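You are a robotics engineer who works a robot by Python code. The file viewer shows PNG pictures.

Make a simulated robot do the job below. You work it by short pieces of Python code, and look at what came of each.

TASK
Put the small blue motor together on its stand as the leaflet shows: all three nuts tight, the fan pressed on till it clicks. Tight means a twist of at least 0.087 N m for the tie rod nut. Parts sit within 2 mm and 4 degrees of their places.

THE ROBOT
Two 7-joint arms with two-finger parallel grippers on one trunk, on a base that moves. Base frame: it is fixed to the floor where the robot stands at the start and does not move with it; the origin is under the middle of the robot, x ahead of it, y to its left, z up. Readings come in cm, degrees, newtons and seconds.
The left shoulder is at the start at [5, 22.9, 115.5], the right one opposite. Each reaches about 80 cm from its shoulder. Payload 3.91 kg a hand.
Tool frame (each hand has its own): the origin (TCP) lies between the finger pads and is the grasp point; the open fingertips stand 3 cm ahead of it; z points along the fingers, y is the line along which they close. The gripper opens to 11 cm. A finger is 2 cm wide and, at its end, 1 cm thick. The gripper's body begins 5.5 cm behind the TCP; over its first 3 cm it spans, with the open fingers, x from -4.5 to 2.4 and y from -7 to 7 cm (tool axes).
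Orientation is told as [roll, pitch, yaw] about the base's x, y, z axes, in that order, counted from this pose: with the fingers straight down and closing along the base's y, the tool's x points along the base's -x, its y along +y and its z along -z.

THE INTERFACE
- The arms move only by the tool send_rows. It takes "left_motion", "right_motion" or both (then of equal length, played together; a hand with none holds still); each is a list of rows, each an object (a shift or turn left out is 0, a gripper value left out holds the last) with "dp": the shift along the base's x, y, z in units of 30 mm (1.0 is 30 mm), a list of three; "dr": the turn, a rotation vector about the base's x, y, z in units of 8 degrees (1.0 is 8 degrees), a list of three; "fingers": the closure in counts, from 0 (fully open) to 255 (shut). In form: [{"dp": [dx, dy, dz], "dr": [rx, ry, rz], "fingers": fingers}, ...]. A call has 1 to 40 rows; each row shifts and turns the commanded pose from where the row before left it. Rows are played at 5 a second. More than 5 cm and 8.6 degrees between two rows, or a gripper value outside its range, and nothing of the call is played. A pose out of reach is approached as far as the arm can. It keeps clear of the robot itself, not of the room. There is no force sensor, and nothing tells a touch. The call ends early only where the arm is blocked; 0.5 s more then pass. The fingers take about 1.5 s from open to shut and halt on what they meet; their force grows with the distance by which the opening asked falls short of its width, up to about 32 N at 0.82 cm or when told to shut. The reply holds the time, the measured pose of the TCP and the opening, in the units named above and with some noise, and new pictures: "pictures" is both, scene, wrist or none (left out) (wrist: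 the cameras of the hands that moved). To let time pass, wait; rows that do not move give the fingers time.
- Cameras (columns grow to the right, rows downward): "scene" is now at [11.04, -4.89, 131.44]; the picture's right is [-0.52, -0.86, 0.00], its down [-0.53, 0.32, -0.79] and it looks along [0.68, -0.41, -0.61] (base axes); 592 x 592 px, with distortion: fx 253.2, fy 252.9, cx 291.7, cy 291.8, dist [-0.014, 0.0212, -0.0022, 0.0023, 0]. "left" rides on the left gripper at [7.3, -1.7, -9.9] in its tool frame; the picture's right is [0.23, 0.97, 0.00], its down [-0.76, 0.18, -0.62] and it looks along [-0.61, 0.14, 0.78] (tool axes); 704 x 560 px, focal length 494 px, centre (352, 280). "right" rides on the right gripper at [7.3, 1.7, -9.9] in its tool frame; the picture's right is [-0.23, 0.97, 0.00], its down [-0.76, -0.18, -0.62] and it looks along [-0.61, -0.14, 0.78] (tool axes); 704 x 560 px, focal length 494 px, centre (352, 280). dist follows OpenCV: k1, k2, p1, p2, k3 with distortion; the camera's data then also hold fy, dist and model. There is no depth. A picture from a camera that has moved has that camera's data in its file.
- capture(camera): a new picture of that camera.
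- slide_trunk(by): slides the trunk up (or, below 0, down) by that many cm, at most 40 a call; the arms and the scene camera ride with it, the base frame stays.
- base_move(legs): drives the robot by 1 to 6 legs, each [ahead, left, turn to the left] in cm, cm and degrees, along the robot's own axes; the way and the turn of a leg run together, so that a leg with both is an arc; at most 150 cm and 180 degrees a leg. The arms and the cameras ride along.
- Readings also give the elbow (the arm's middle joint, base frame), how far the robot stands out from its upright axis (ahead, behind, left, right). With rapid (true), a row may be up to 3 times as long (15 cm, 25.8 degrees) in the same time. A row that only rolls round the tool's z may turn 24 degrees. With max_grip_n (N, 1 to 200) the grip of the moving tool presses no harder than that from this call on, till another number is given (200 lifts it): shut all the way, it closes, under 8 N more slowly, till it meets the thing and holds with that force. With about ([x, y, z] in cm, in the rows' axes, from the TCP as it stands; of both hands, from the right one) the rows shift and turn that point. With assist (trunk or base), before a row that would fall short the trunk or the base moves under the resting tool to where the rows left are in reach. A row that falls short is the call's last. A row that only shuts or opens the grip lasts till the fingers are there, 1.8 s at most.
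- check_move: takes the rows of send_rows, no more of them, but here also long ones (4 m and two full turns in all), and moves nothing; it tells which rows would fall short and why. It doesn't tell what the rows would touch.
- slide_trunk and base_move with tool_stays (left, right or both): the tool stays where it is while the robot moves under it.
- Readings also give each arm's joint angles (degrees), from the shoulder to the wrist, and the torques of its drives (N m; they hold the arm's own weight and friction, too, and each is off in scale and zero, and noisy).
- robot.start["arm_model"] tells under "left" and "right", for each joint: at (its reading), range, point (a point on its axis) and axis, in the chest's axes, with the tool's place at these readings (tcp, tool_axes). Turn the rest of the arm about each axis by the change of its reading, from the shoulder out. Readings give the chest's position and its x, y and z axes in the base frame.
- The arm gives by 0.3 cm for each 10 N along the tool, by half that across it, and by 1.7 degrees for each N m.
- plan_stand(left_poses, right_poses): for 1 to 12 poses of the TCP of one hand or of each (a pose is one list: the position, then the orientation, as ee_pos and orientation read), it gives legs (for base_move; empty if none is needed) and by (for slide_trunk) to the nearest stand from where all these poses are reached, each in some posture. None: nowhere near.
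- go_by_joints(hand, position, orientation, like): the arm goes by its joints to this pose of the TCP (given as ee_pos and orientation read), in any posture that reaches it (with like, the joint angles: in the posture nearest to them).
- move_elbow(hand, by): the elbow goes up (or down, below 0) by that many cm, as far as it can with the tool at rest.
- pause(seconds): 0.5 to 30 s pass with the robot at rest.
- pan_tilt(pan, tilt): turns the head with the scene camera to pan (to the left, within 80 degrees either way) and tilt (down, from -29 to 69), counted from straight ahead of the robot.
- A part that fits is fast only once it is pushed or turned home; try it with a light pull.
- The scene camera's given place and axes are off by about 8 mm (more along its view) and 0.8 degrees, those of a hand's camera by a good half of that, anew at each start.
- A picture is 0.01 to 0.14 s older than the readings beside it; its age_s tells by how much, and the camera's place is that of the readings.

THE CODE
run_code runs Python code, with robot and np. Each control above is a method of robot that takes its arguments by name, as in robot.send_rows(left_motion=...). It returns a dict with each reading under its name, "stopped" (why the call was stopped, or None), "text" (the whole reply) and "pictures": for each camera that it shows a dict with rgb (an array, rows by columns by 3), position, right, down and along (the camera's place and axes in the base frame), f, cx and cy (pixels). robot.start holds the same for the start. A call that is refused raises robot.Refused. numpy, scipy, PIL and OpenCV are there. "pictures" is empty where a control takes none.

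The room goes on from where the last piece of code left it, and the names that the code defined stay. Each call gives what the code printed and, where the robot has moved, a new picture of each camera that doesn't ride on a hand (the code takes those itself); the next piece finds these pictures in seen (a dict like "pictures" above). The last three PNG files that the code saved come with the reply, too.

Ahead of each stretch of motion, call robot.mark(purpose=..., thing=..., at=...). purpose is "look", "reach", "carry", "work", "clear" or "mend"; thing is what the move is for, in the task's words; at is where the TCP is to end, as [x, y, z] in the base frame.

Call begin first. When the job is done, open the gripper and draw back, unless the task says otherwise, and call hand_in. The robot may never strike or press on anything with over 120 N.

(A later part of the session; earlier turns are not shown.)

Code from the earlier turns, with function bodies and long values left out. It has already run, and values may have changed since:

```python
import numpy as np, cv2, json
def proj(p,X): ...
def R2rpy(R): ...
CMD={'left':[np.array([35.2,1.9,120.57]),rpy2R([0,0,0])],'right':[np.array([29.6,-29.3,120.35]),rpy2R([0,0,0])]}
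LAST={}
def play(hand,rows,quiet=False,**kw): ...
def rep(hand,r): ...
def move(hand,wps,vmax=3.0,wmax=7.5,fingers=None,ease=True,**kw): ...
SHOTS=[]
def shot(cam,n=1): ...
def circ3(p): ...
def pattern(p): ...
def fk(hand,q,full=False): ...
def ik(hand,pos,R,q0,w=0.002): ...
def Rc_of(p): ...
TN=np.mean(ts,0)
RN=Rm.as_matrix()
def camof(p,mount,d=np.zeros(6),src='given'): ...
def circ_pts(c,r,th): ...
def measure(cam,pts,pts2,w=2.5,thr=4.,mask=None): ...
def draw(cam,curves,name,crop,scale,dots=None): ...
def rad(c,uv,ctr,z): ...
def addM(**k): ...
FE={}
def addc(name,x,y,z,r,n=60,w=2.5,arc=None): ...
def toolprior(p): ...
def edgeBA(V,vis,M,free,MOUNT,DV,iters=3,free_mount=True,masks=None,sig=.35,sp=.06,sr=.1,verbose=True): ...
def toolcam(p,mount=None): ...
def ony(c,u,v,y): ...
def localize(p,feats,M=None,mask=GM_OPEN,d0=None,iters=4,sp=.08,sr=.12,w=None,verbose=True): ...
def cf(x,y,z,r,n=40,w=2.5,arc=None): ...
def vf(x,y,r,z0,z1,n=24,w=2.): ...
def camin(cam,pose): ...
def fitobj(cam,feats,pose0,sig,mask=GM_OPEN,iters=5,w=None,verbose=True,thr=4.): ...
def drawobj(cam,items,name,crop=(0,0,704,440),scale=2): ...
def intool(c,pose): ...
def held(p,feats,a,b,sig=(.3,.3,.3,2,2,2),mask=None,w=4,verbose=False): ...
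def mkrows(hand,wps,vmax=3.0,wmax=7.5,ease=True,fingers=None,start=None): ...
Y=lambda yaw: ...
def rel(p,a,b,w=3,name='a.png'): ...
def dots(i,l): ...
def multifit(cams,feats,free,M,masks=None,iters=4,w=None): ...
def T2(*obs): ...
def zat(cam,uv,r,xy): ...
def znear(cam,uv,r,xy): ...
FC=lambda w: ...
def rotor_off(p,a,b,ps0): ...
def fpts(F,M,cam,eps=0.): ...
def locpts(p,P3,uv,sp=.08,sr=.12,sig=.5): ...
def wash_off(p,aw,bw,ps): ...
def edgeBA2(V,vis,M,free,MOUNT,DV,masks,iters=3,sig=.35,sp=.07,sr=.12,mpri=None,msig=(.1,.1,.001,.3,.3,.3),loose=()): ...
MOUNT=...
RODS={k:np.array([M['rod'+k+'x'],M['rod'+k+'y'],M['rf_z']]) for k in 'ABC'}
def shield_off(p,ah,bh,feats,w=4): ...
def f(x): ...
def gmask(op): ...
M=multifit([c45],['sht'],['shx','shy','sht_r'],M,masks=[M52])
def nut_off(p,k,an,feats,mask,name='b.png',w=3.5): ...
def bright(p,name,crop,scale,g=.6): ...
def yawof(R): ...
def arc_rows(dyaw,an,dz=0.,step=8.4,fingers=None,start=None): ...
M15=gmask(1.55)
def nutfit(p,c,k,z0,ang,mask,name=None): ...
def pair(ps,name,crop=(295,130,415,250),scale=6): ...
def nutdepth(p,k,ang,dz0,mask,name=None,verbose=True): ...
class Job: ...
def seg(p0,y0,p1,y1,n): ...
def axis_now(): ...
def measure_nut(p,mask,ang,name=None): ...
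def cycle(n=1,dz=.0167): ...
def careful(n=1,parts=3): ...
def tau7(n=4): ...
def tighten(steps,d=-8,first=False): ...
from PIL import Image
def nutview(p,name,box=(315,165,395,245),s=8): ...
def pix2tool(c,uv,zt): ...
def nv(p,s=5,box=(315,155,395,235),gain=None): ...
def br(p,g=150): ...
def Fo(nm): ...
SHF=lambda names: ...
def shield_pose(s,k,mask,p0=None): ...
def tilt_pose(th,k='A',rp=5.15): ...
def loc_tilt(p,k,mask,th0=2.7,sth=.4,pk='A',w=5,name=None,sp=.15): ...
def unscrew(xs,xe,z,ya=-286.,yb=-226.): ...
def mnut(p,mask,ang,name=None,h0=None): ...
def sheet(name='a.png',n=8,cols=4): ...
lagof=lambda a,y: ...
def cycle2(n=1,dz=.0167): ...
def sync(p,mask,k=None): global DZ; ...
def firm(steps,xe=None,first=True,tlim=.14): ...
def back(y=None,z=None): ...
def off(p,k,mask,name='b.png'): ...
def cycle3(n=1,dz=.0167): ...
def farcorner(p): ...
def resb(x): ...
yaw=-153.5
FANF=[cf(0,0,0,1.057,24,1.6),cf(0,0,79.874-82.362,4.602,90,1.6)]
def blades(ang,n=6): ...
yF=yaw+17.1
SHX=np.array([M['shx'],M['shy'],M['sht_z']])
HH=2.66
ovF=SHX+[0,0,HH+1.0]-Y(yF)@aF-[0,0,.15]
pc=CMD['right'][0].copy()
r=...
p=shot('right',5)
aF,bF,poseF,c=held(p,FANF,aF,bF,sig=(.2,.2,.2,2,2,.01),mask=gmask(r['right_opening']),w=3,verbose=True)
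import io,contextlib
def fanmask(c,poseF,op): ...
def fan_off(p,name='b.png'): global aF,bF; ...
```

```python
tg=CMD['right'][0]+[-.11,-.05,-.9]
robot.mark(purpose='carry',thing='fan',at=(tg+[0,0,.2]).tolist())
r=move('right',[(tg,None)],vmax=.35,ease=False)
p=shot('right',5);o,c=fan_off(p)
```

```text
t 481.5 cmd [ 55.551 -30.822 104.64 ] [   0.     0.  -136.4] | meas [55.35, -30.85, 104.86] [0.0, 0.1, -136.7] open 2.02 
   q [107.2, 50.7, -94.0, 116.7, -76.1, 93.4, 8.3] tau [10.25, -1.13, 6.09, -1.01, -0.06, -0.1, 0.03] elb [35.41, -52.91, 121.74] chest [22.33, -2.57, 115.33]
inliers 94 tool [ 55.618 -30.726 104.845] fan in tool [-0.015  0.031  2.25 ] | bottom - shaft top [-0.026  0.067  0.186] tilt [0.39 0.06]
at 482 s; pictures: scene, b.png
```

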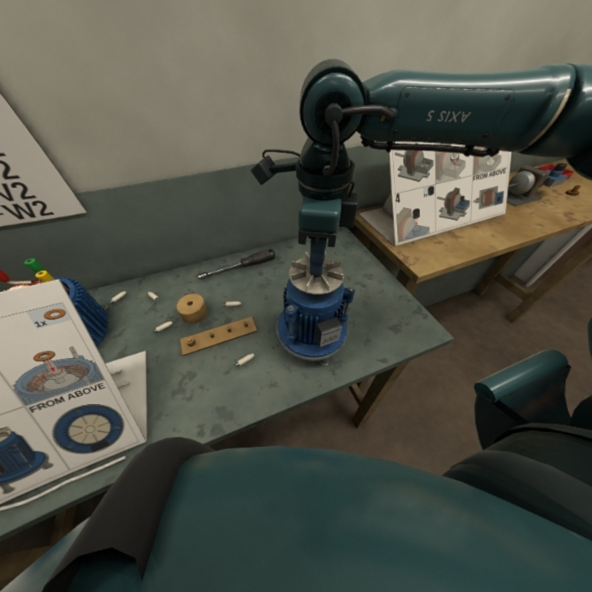

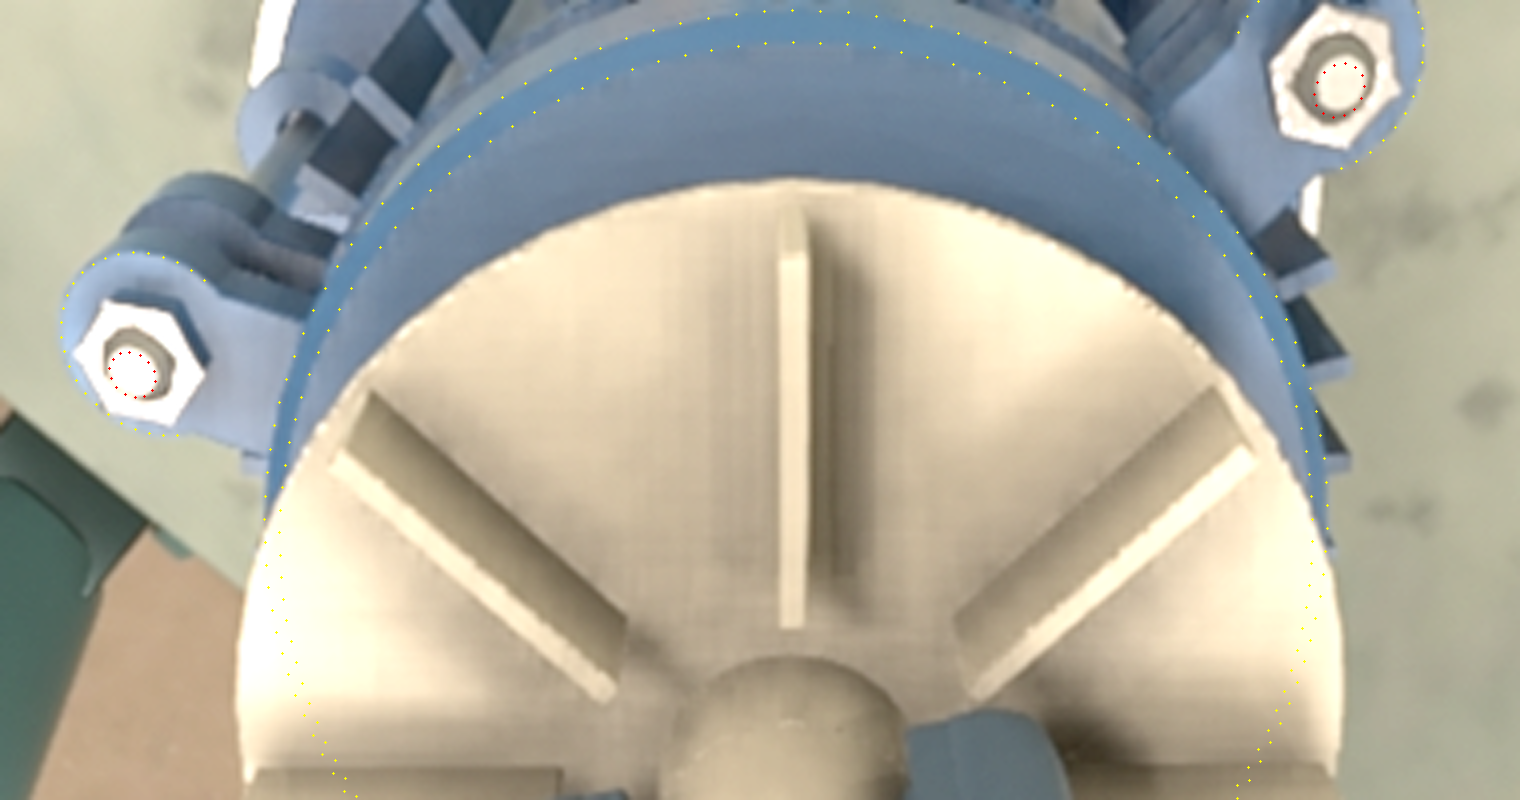

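```python
AM=robot.start['arm_model']['right'];print(AM.keys() if isinstance(AM,dict) else type(AM))
r0=LAST['r'];TAU0=np.array(r0['right_joint torques'])
tg=CMD['right'][0]+[.03,-.05,-.7]
robot.mark(purpose='carry',thing='fan',at=(tg+[0,0,.2]).tolist())
r=play('right',[{'dp':[.03/3,-.05/3,-.1/3]},{'dp':[0,0,-.2/3]},{'dp':[0,0,-.2/3]},{'dp':[0,0,-.2/3]}])
p=shot('right',5);o,c=fan_off(p)
```

```text
dict_keys(['at', 'range', 'point', 'axis', 'slides', 'tcp', 'tool_axes'])
t 482.6 cmd [ 55.581 -30.872 103.94 ] [   0.     0.  -136.4] | meas [55.47, -31.01, 104.14] [0.1, 0.2, -136.7] open 2.02 
   q [106.4, 51.1, -94.4, 117.2, -77.2, 92.5, 8.2] tau [9.75, -0.34, 5.5, -0.61, 0.14, 0.43, -0.01] elb [35.31, -53.32, 121.43] chest [22.34, -2.55, 115.33]
inliers 89 tool [ 55.654 -30.812 104.107] fan in tool [-0.014  0.031  2.251] | bottom - shaft top [ 0.029 -0.015 -0.553] tilt [0.18 0.03]
at 483 s; pictures: scene, b.png
```

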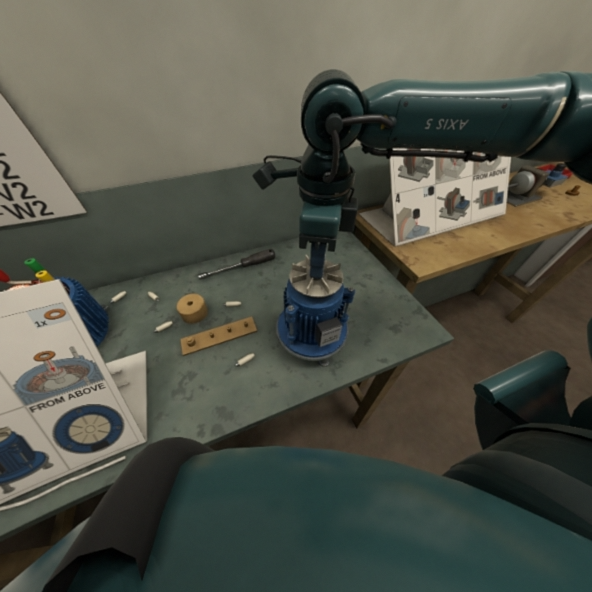

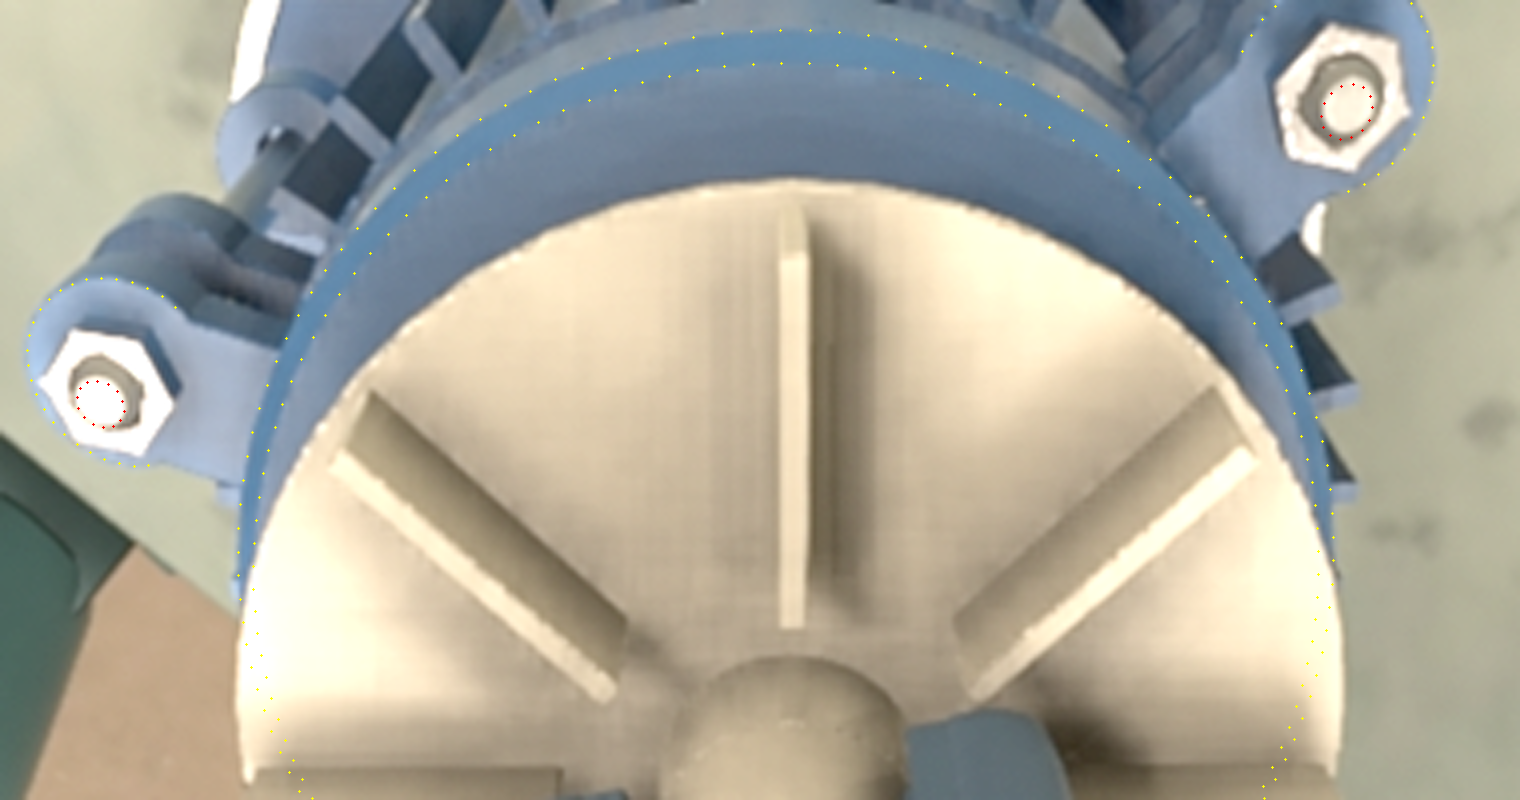

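```python
AM=robot.start['arm_model']
def force(r):
    q=np.array(r['right_joint angles']);Jm=[]
    for i in range(7):
        dq=np.zeros(7);dq[i]=.1
        f=lambda q:(lambda pr:pr[0]+pr[1]@[0,0,4.5])(fk('right',q))
        Jm.append((f(q+dq)-f(q-dq))/100/np.radians(.2))
    w=np.array([1,1,1,1,2,2,2.])
    return -np.linalg.lstsq(np.array(Jm)*w[:,None],(np.array(r['right_joint torques'])-TAU0)*w,rcond=None)[0]
print(force(r))
LOG=[]
def press(dz,n=2,dxy=(0,0)):
    r=play('right',[{'dp':[dxy[0]/3/n,dxy[1]/3/n,dz/3/n]}]*n,quiet=True)
    p=shot('right',4)
    with contextlib.redirect_stdout(io.StringIO()): o,c=fan_off(p)
    F=force(r);LOG.append((CMD['right'][0][2],o[2],F[2]))
    print('cmd z %.2f meas %.2f loc %.2f | fan bottom - tip %s | in tool %s | force on hand %s open %.2f'%(CMD['right'][0][2],r['right_ee_pos'][2],c['tool'][0][2],o.round(2),aF.round(2),F.round(1),r['right_opening']))
    return o,F
robot.mark(purpose='work',thing='fan',at=[55.6,-30.85,103.1])
for i in range(4):
    o,F=press(-.3)
    if F[2]>14: break
```

```text
[2.182 1.51  0.5  ]
cmd z 103.64 meas 103.84 loc 103.80 | fan bottom - tip [ 0.01  0.01 -0.86] | in tool [-0.02  0.03  2.25] | force on hand [2.2 0.2 0.8] open 2.02
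cmd z 103.34 meas 103.47 loc 103.46 | fan bottom - tip [ 0.02 -0.   -1.2 ] | in tool [-0.02  0.03  2.25] | force on hand [0.9 0.2 2.7] open 2.02
cmd z 103.04 meas 103.34 loc 103.36 | fan bottom - tip [ 0.04 -0.01 -1.3 ] | in tool [-0.02  0.03  2.25] | force on hand [1.4 1.2 5. ] open 2.02
cmd z 102.74 meas 103.34 loc 103.35 | fan bottom - tip [ 0.02  0.02 -1.3 ] | in tool [-0.01  0.03  2.25] | force on hand [ 2.1 -0.3 12.1] open 2.02
at 485 s; pictures: scene, b.png
```

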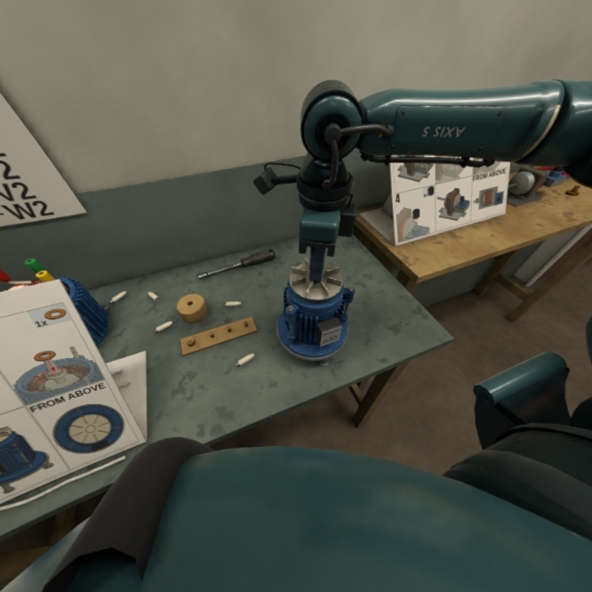

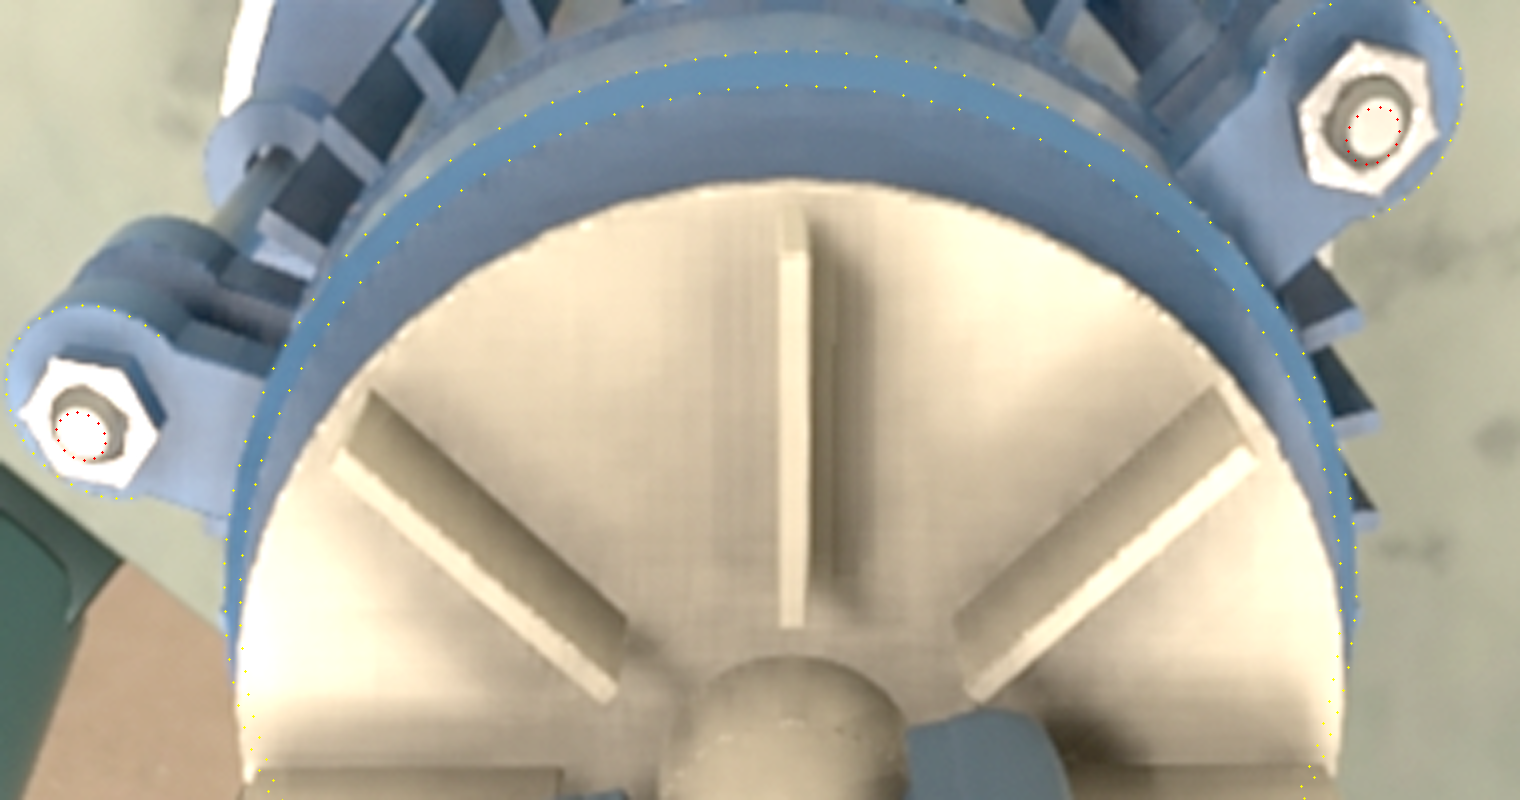

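```python
robot.mark(purpose='work',thing='fan',at=[55.6,-30.85,103.15])
for i in range(3):
    o,F=press(-.3)
    if F[2]>30 or o[2]<-1.4: break
```

```text
cmd z 102.44 meas 103.34 loc 102.94 | fan bottom - tip [-0.22 -0.13 -1.71] | in tool [-0.01  0.03  2.25] | force on hand [ 0.3 -0.1 18.5] open 2.02
at 486 s; pictures: scene, b.png
```

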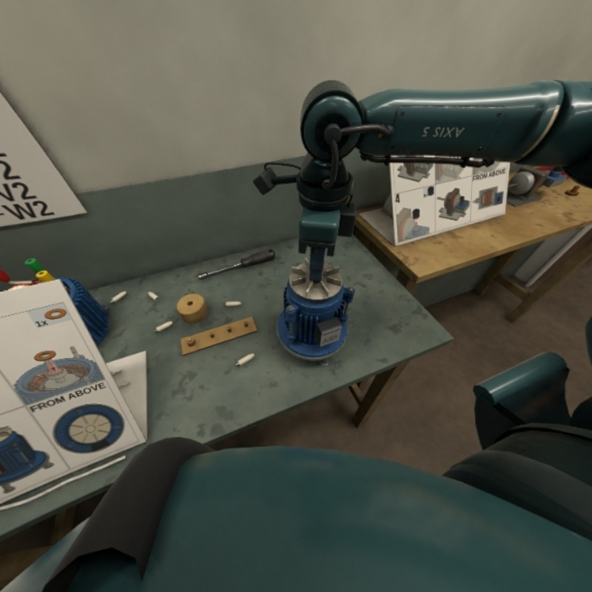

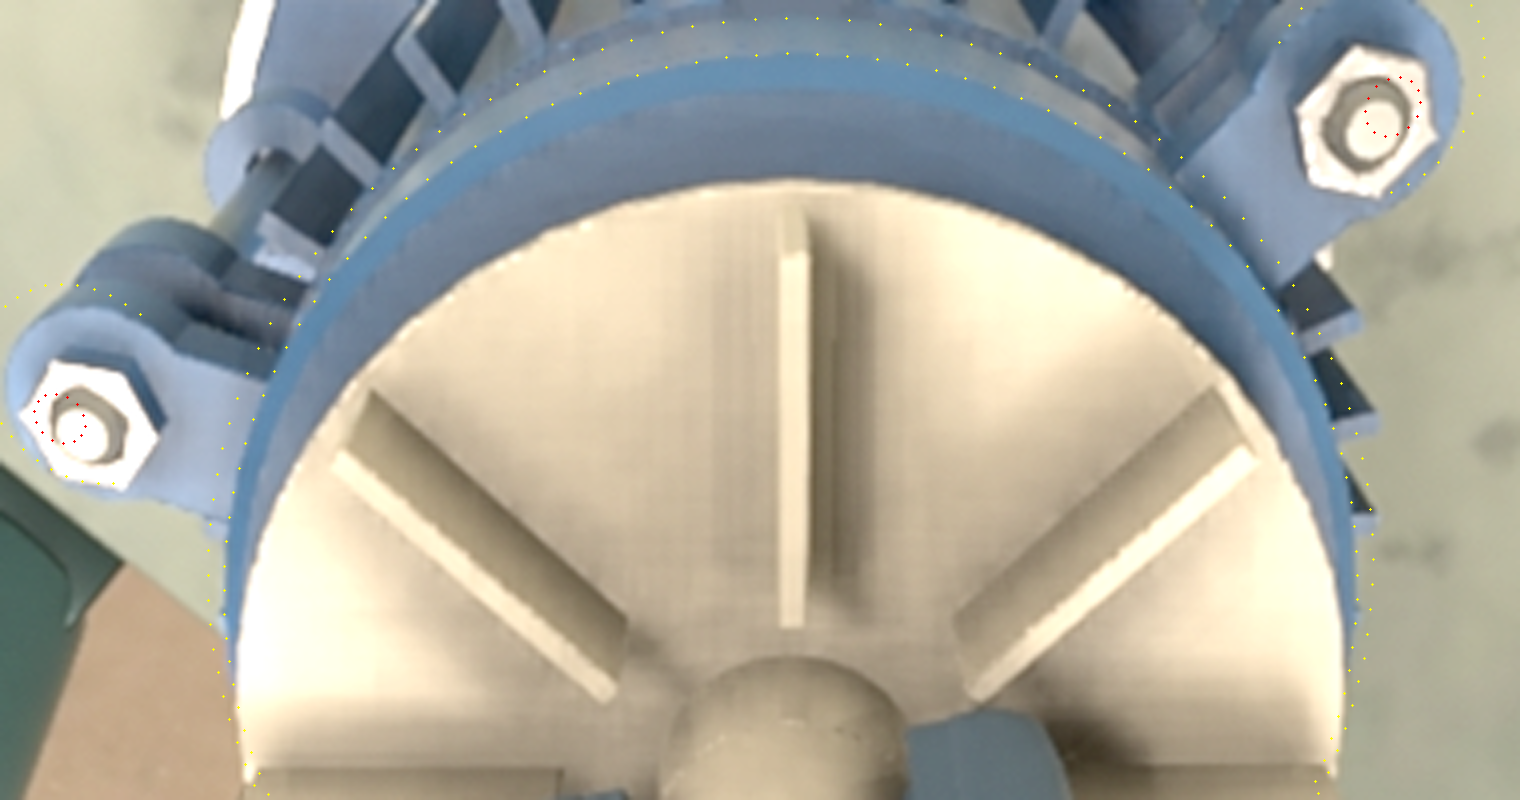

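```python
_tp=toolprior
def toolprior_meas(p):
    q=dict(p);pos=p['position']-(Rc_of(p)@RN.T)@TN
    q['cmd']=(np.r_[p['cmd'][0][:2],pos[2]],p['cmd'][1]);return _tp(q)
toolprior=toolprior_meas
o,c=fan_off(SHOTS[-1])
robot.mark(purpose='work',thing='fan',at=[55.6,-30.85,103.2])
for i in range(3):
    o,F=press(-.3)
    if F[2]>33 or o[2]<-1.42: break
```

```text
inliers 87 tool [ 55.655 -30.763 103.363] fan in tool [-0.012  0.035  2.246] | bottom - shaft top [ 0.035  0.026 -1.293] tilt [0.23 0.13]
cmd z 102.14 meas 103.34 loc 103.36 | fan bottom - tip [ 0.03  0.03 -1.29] | in tool [-0.01  0.04  2.24] | force on hand [ 1.9  0.1 22.9] open 2.02
cmd z 101.84 meas 103.33 loc 103.27 | fan bottom - tip [ 0.06  0.03 -1.37] | in tool [-0.01  0.03  2.24] | force on hand [ 0.2 -0.9 28.6] open 2.03
cmd z 101.54 meas 103.26 loc 103.30 | fan bottom - tip [ 0.07  0.03 -1.3 ] | in tool [-0.    0.04  2.19] | force on hand [-0.2 -2.1 35.2] open 2.05
at 488 s; pictures: scene, b.png
```

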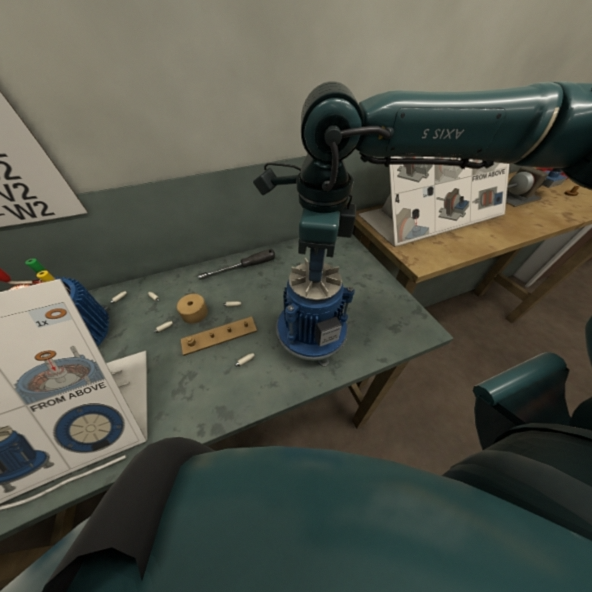

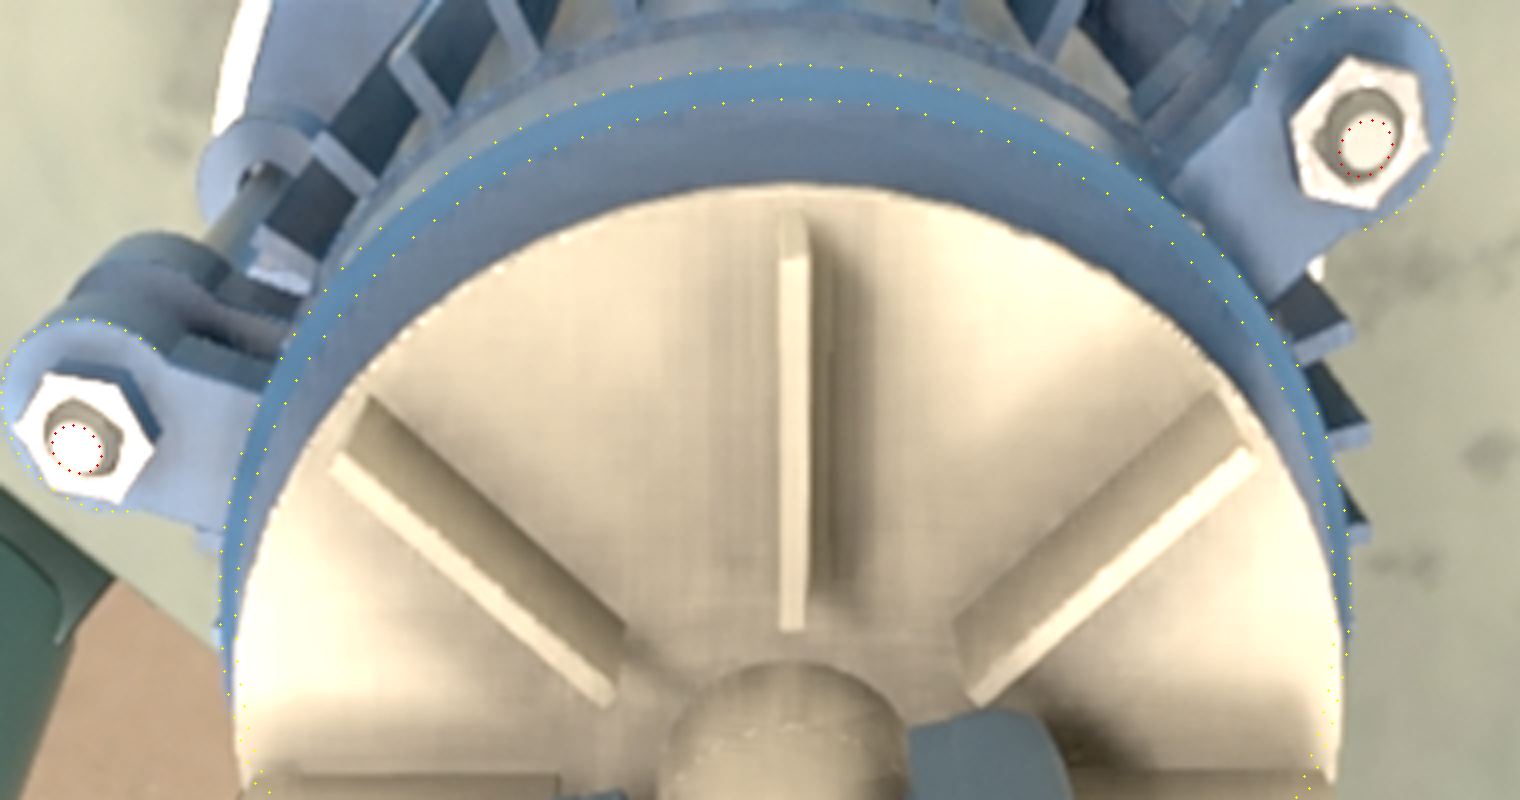

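```python
robot.mark(purpose='work',thing='fan',at=[55.6,-30.85,103.35])
o,F=press(1.55,n=4)
o,F=press(.3,n=2)
```

```text
cmd z 103.09 meas 103.26 loc 103.29 | fan bottom - tip [ 0.05 -0.01 -1.3 ] | in tool [-0.02  0.04  2.18] | force on hand [1.7 0.7 1.6] open 2.02
cmd z 103.39 meas 103.26 loc 103.29 | fan bottom - tip [ 0.04 -0.02 -1.3 ] | in tool [-0.02  0.04  2.18] | force on hand [ 5.   1.4 -6.2] open 2.02
at 489 s; pictures: scene, b.png
```

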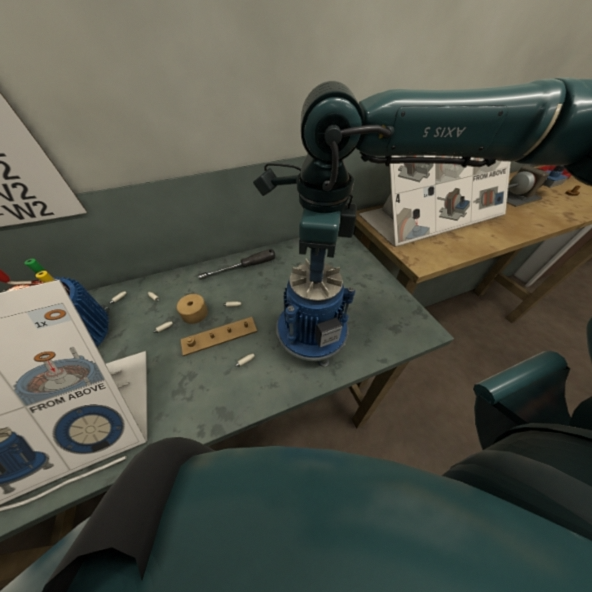

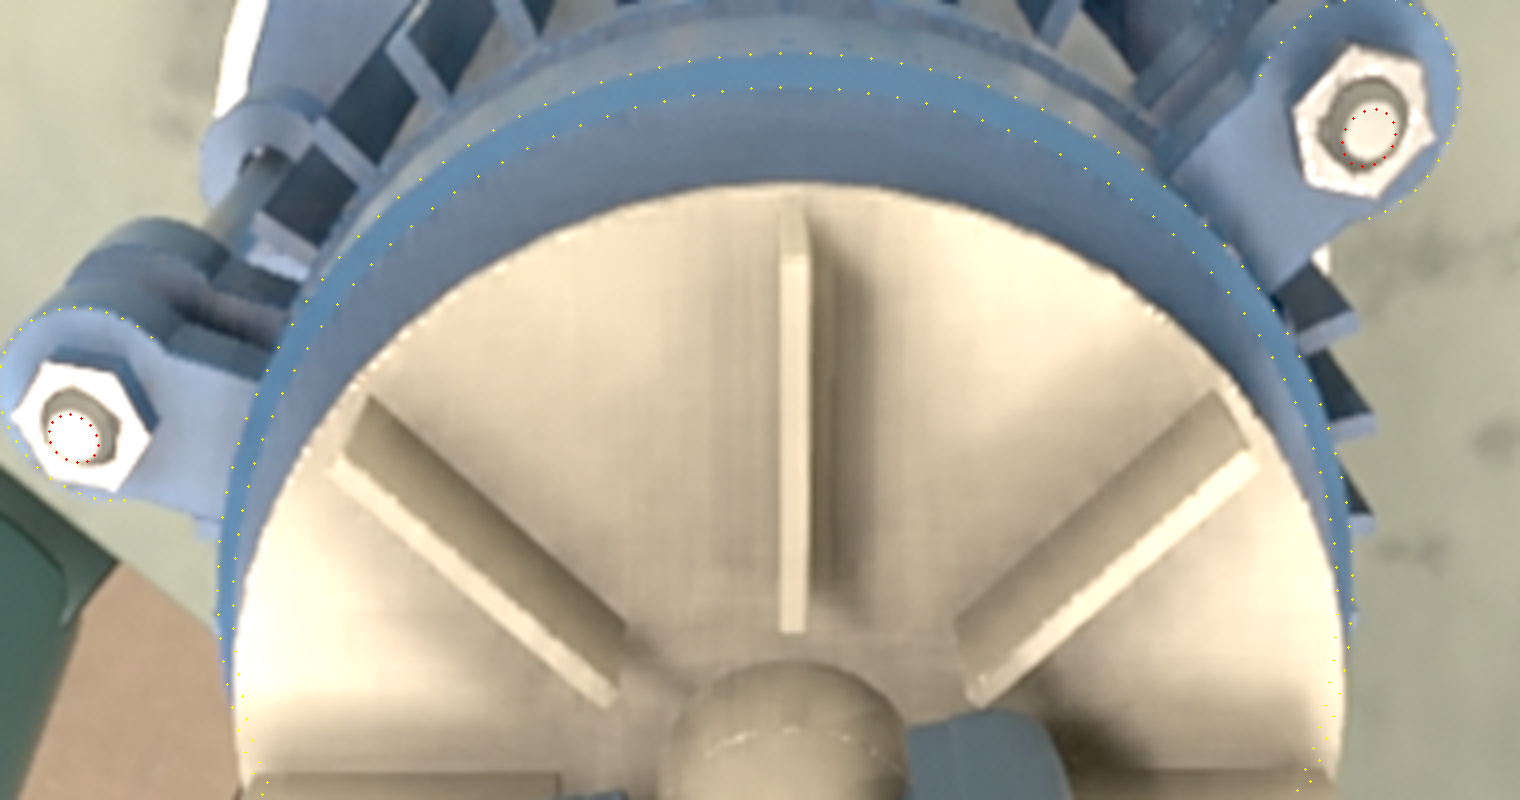

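```python
pc=CMD['right'][0].copy()
robot.mark(purpose='clear',thing='fan',at=(pc+[0,0,6]).tolist())
play('right',[{'dp':[0,0,-.22/3]},{'fingers':FC(4)}],quiet=True)
r=move('right',[(pc+[0,0,6],None,FC(6))],vmax=2.0)
p=shot('right',6);Image.fromarray(br(p)).save('c.png')
c=camof(p,MOUNT,toolprior(p));mk=gmask(r['right_opening'])
po=fitobj(c,FANF,[*SHX[:2],99.75-1.3+HH,0,0,0],[.3,.3,.3,2,2,.01],mask=mk,w=4)
mk2=fanmask(c,po,r['right_opening'])
c=localize(p,['qd','qc','qlA','qlC','rtA','rtC'],mask=mk2,w=2.5,iters=6,sp=.2)
po=fitobj(c,FANF,po,[.3,.3,.3,2,2,.01],mask=mk,w=4);print(po-np.r_[SHX[:2],99.75+HH,0,0,0])
c2=dict(c);c2['rgb']=br(c)
cc=camin(c,po)
draw(c2,[fpts(FE[n],M,c) for n in ['qd','qc','qlA','qlB','qlC']]+[(blades(30.2)+po[:3],(255,0,0))],'b.png',(170,0,540,280),4)
```

```text
t 491.2 cmd [ 55.581 -30.872 109.39 ] [   0.     0.  -136.4] | meas [55.43, -30.88, 109.52] [-0.1, 0.2, -136.5] open 6.03 
   q [111.3, 49.8, -90.6, 113.4, -70.8, 98.5, 7.3] tau [10.39, -2.16, 5.9, -1.67, 0.0, -0.02, 0.08] elb [35.29, -53.11, 123.31] chest [22.25, -2.66, 115.5]
fit n 104 med 0.153 pose [ 55.619 -30.813 101.141   0.132   0.02   -0.   ] sd [0.008 0.008 0.017 0.149 0.153 0.01 ]
loc n 83 med 0.281 tool [ 55.613 -30.834 109.585] [  -0.127    0.045 -136.583] true-cmd [0.032 0.038 0.195]
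fit n 104 med 0.156 pose [ 55.696 -30.81  101.147   0.115   0.004  -0.   ] sd [0.008 0.008 0.017 0.15  0.153 0.01 ]
[ 0.061  0.022 -1.263  0.115  0.004 -0.   ]
at 491 s; pictures: scene, c.png, b.png
```

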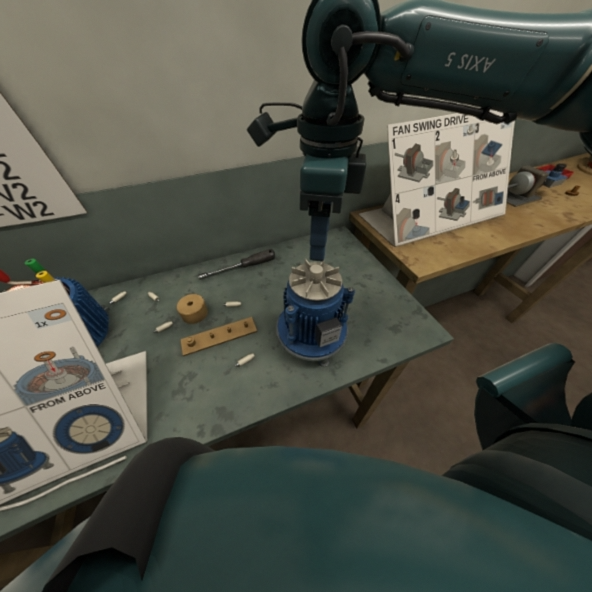

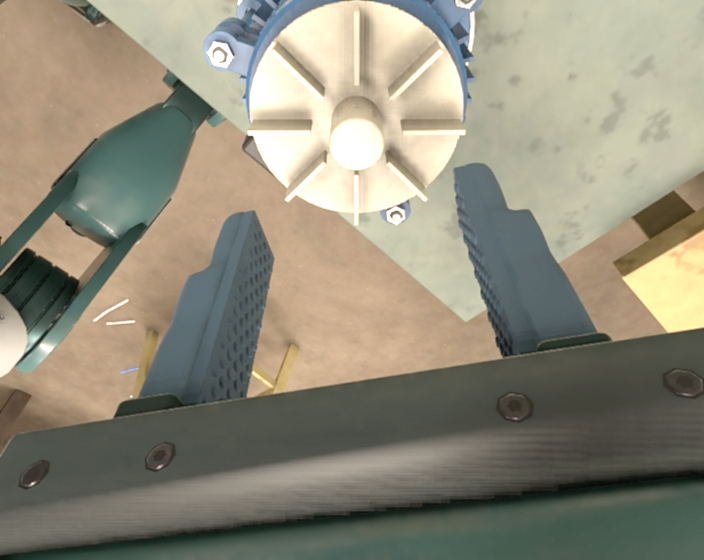

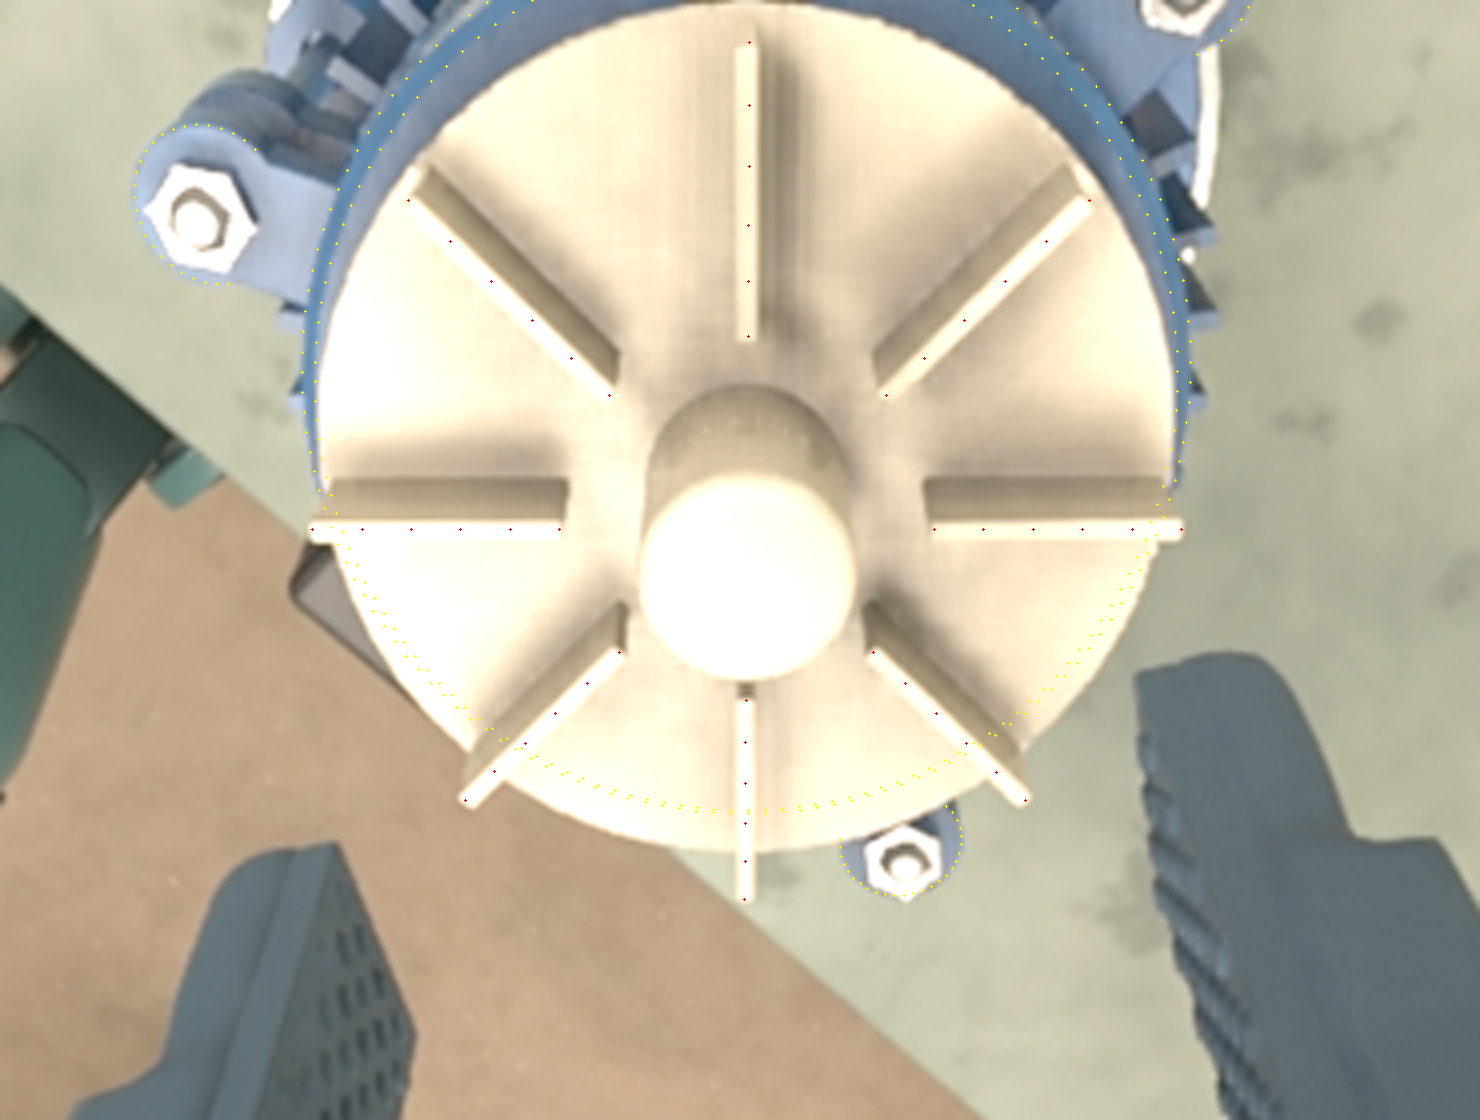

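```python
tg=np.array([55.0,-38.0,117.0])
rows=mkrows('right',[(tg,None,0)],3.0,7.5)
print(robot.check_move(right_motion=rows)['text'][:200])
robot.mark(purpose='clear',thing='motor',at=tg.tolist())
r=play('right',rows)
ps=shot('scene',8)
a_=cv2.resize(br(SHOTS[10])[200:440,100:460],None,fx=3,fy=3,interpolation=cv2.INTER_CUBIC)
b_=cv2.resize(br(ps)[200:440,100:460],None,fx=3,fy=3,interpolation=cv2.INTER_CUBIC)
Image.fromarray(np.vstack([a_,b_])).save('a.png')
Image.fromarray(cv2.resize(br(ps)[245:375,260:375],None,fx=8,fy=8,interpolation=cv2.INTER_CUBIC)).save('b.png')
```

```text
every row is in reach
t 492.7 cmd [ 55. -38. 117.] [   0.     0.  -136.4] | meas [54.99, -38.05, 117.3] [-0.2, 0.2, -136.5] open 10.99 
   q [121.9, 55.0, -92.1, 102.8, -65.7, 108.7, -6.2] tau [10.04, -3.56, 5.91, -1.81, -0.08, -0.04, 0.06] elb [31.27, -53.44, 125.9] chest [22.27, -2.67, 115.53]
at 493 s; pictures: scene, a.png, b.png
```

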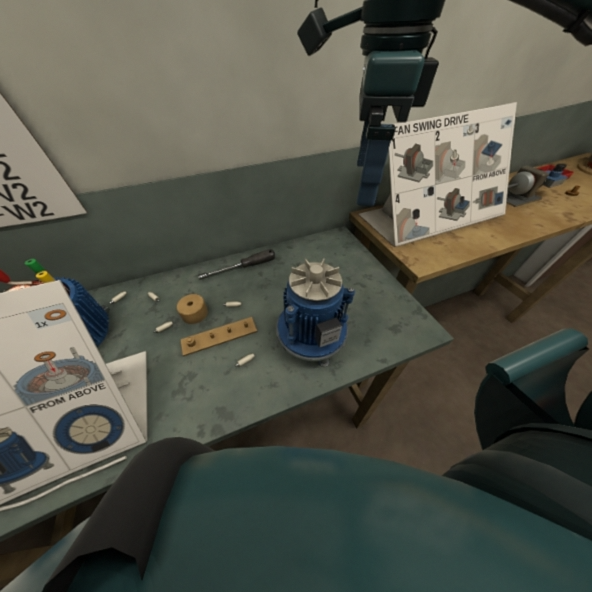

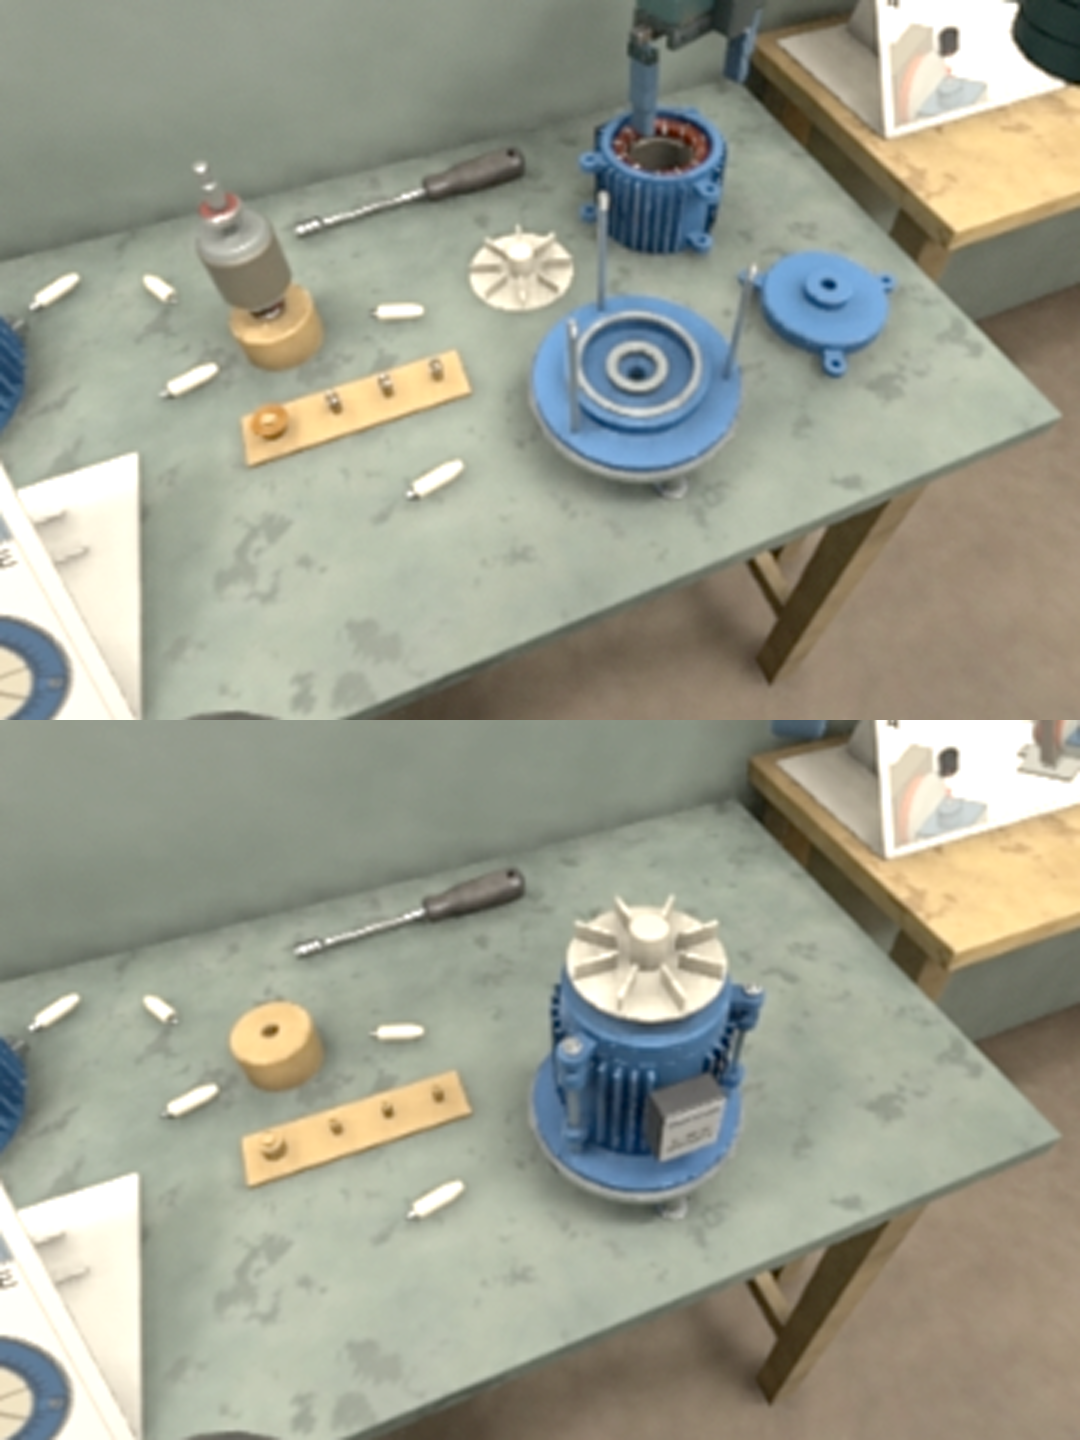

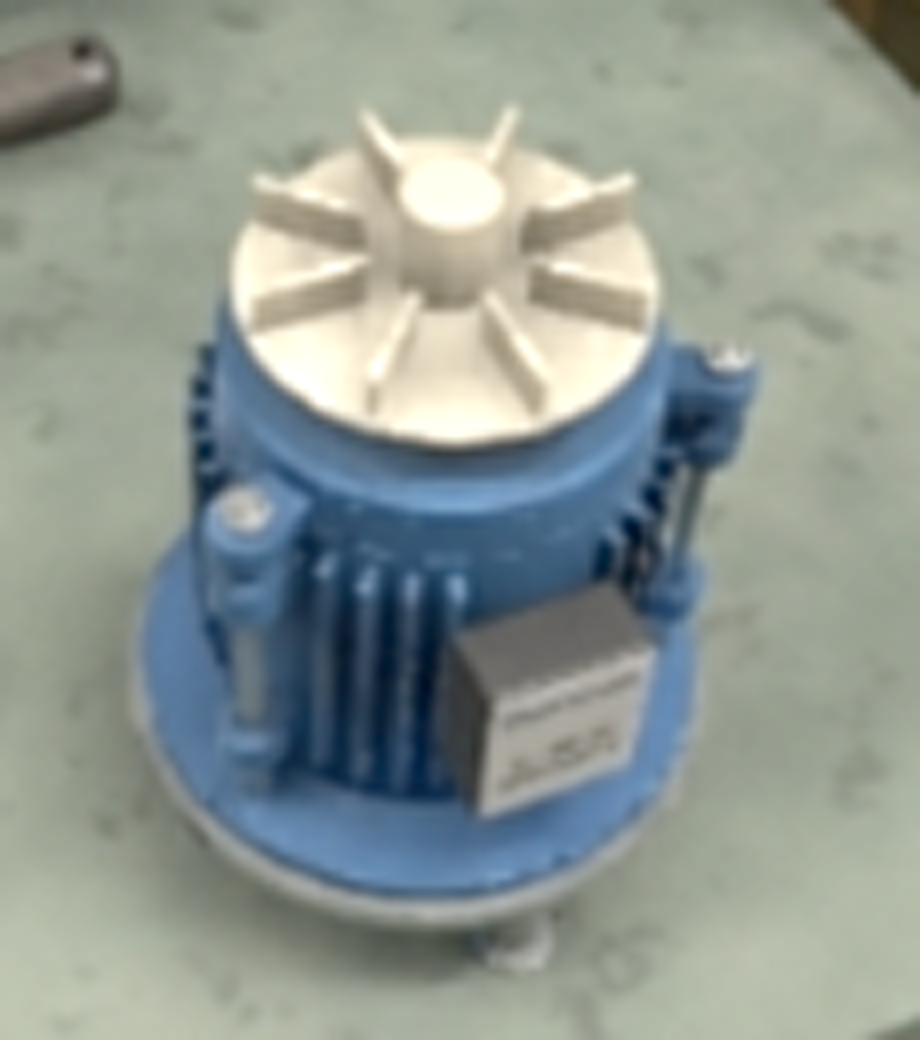

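Request:
hand_in()

```text
Handed in.
```

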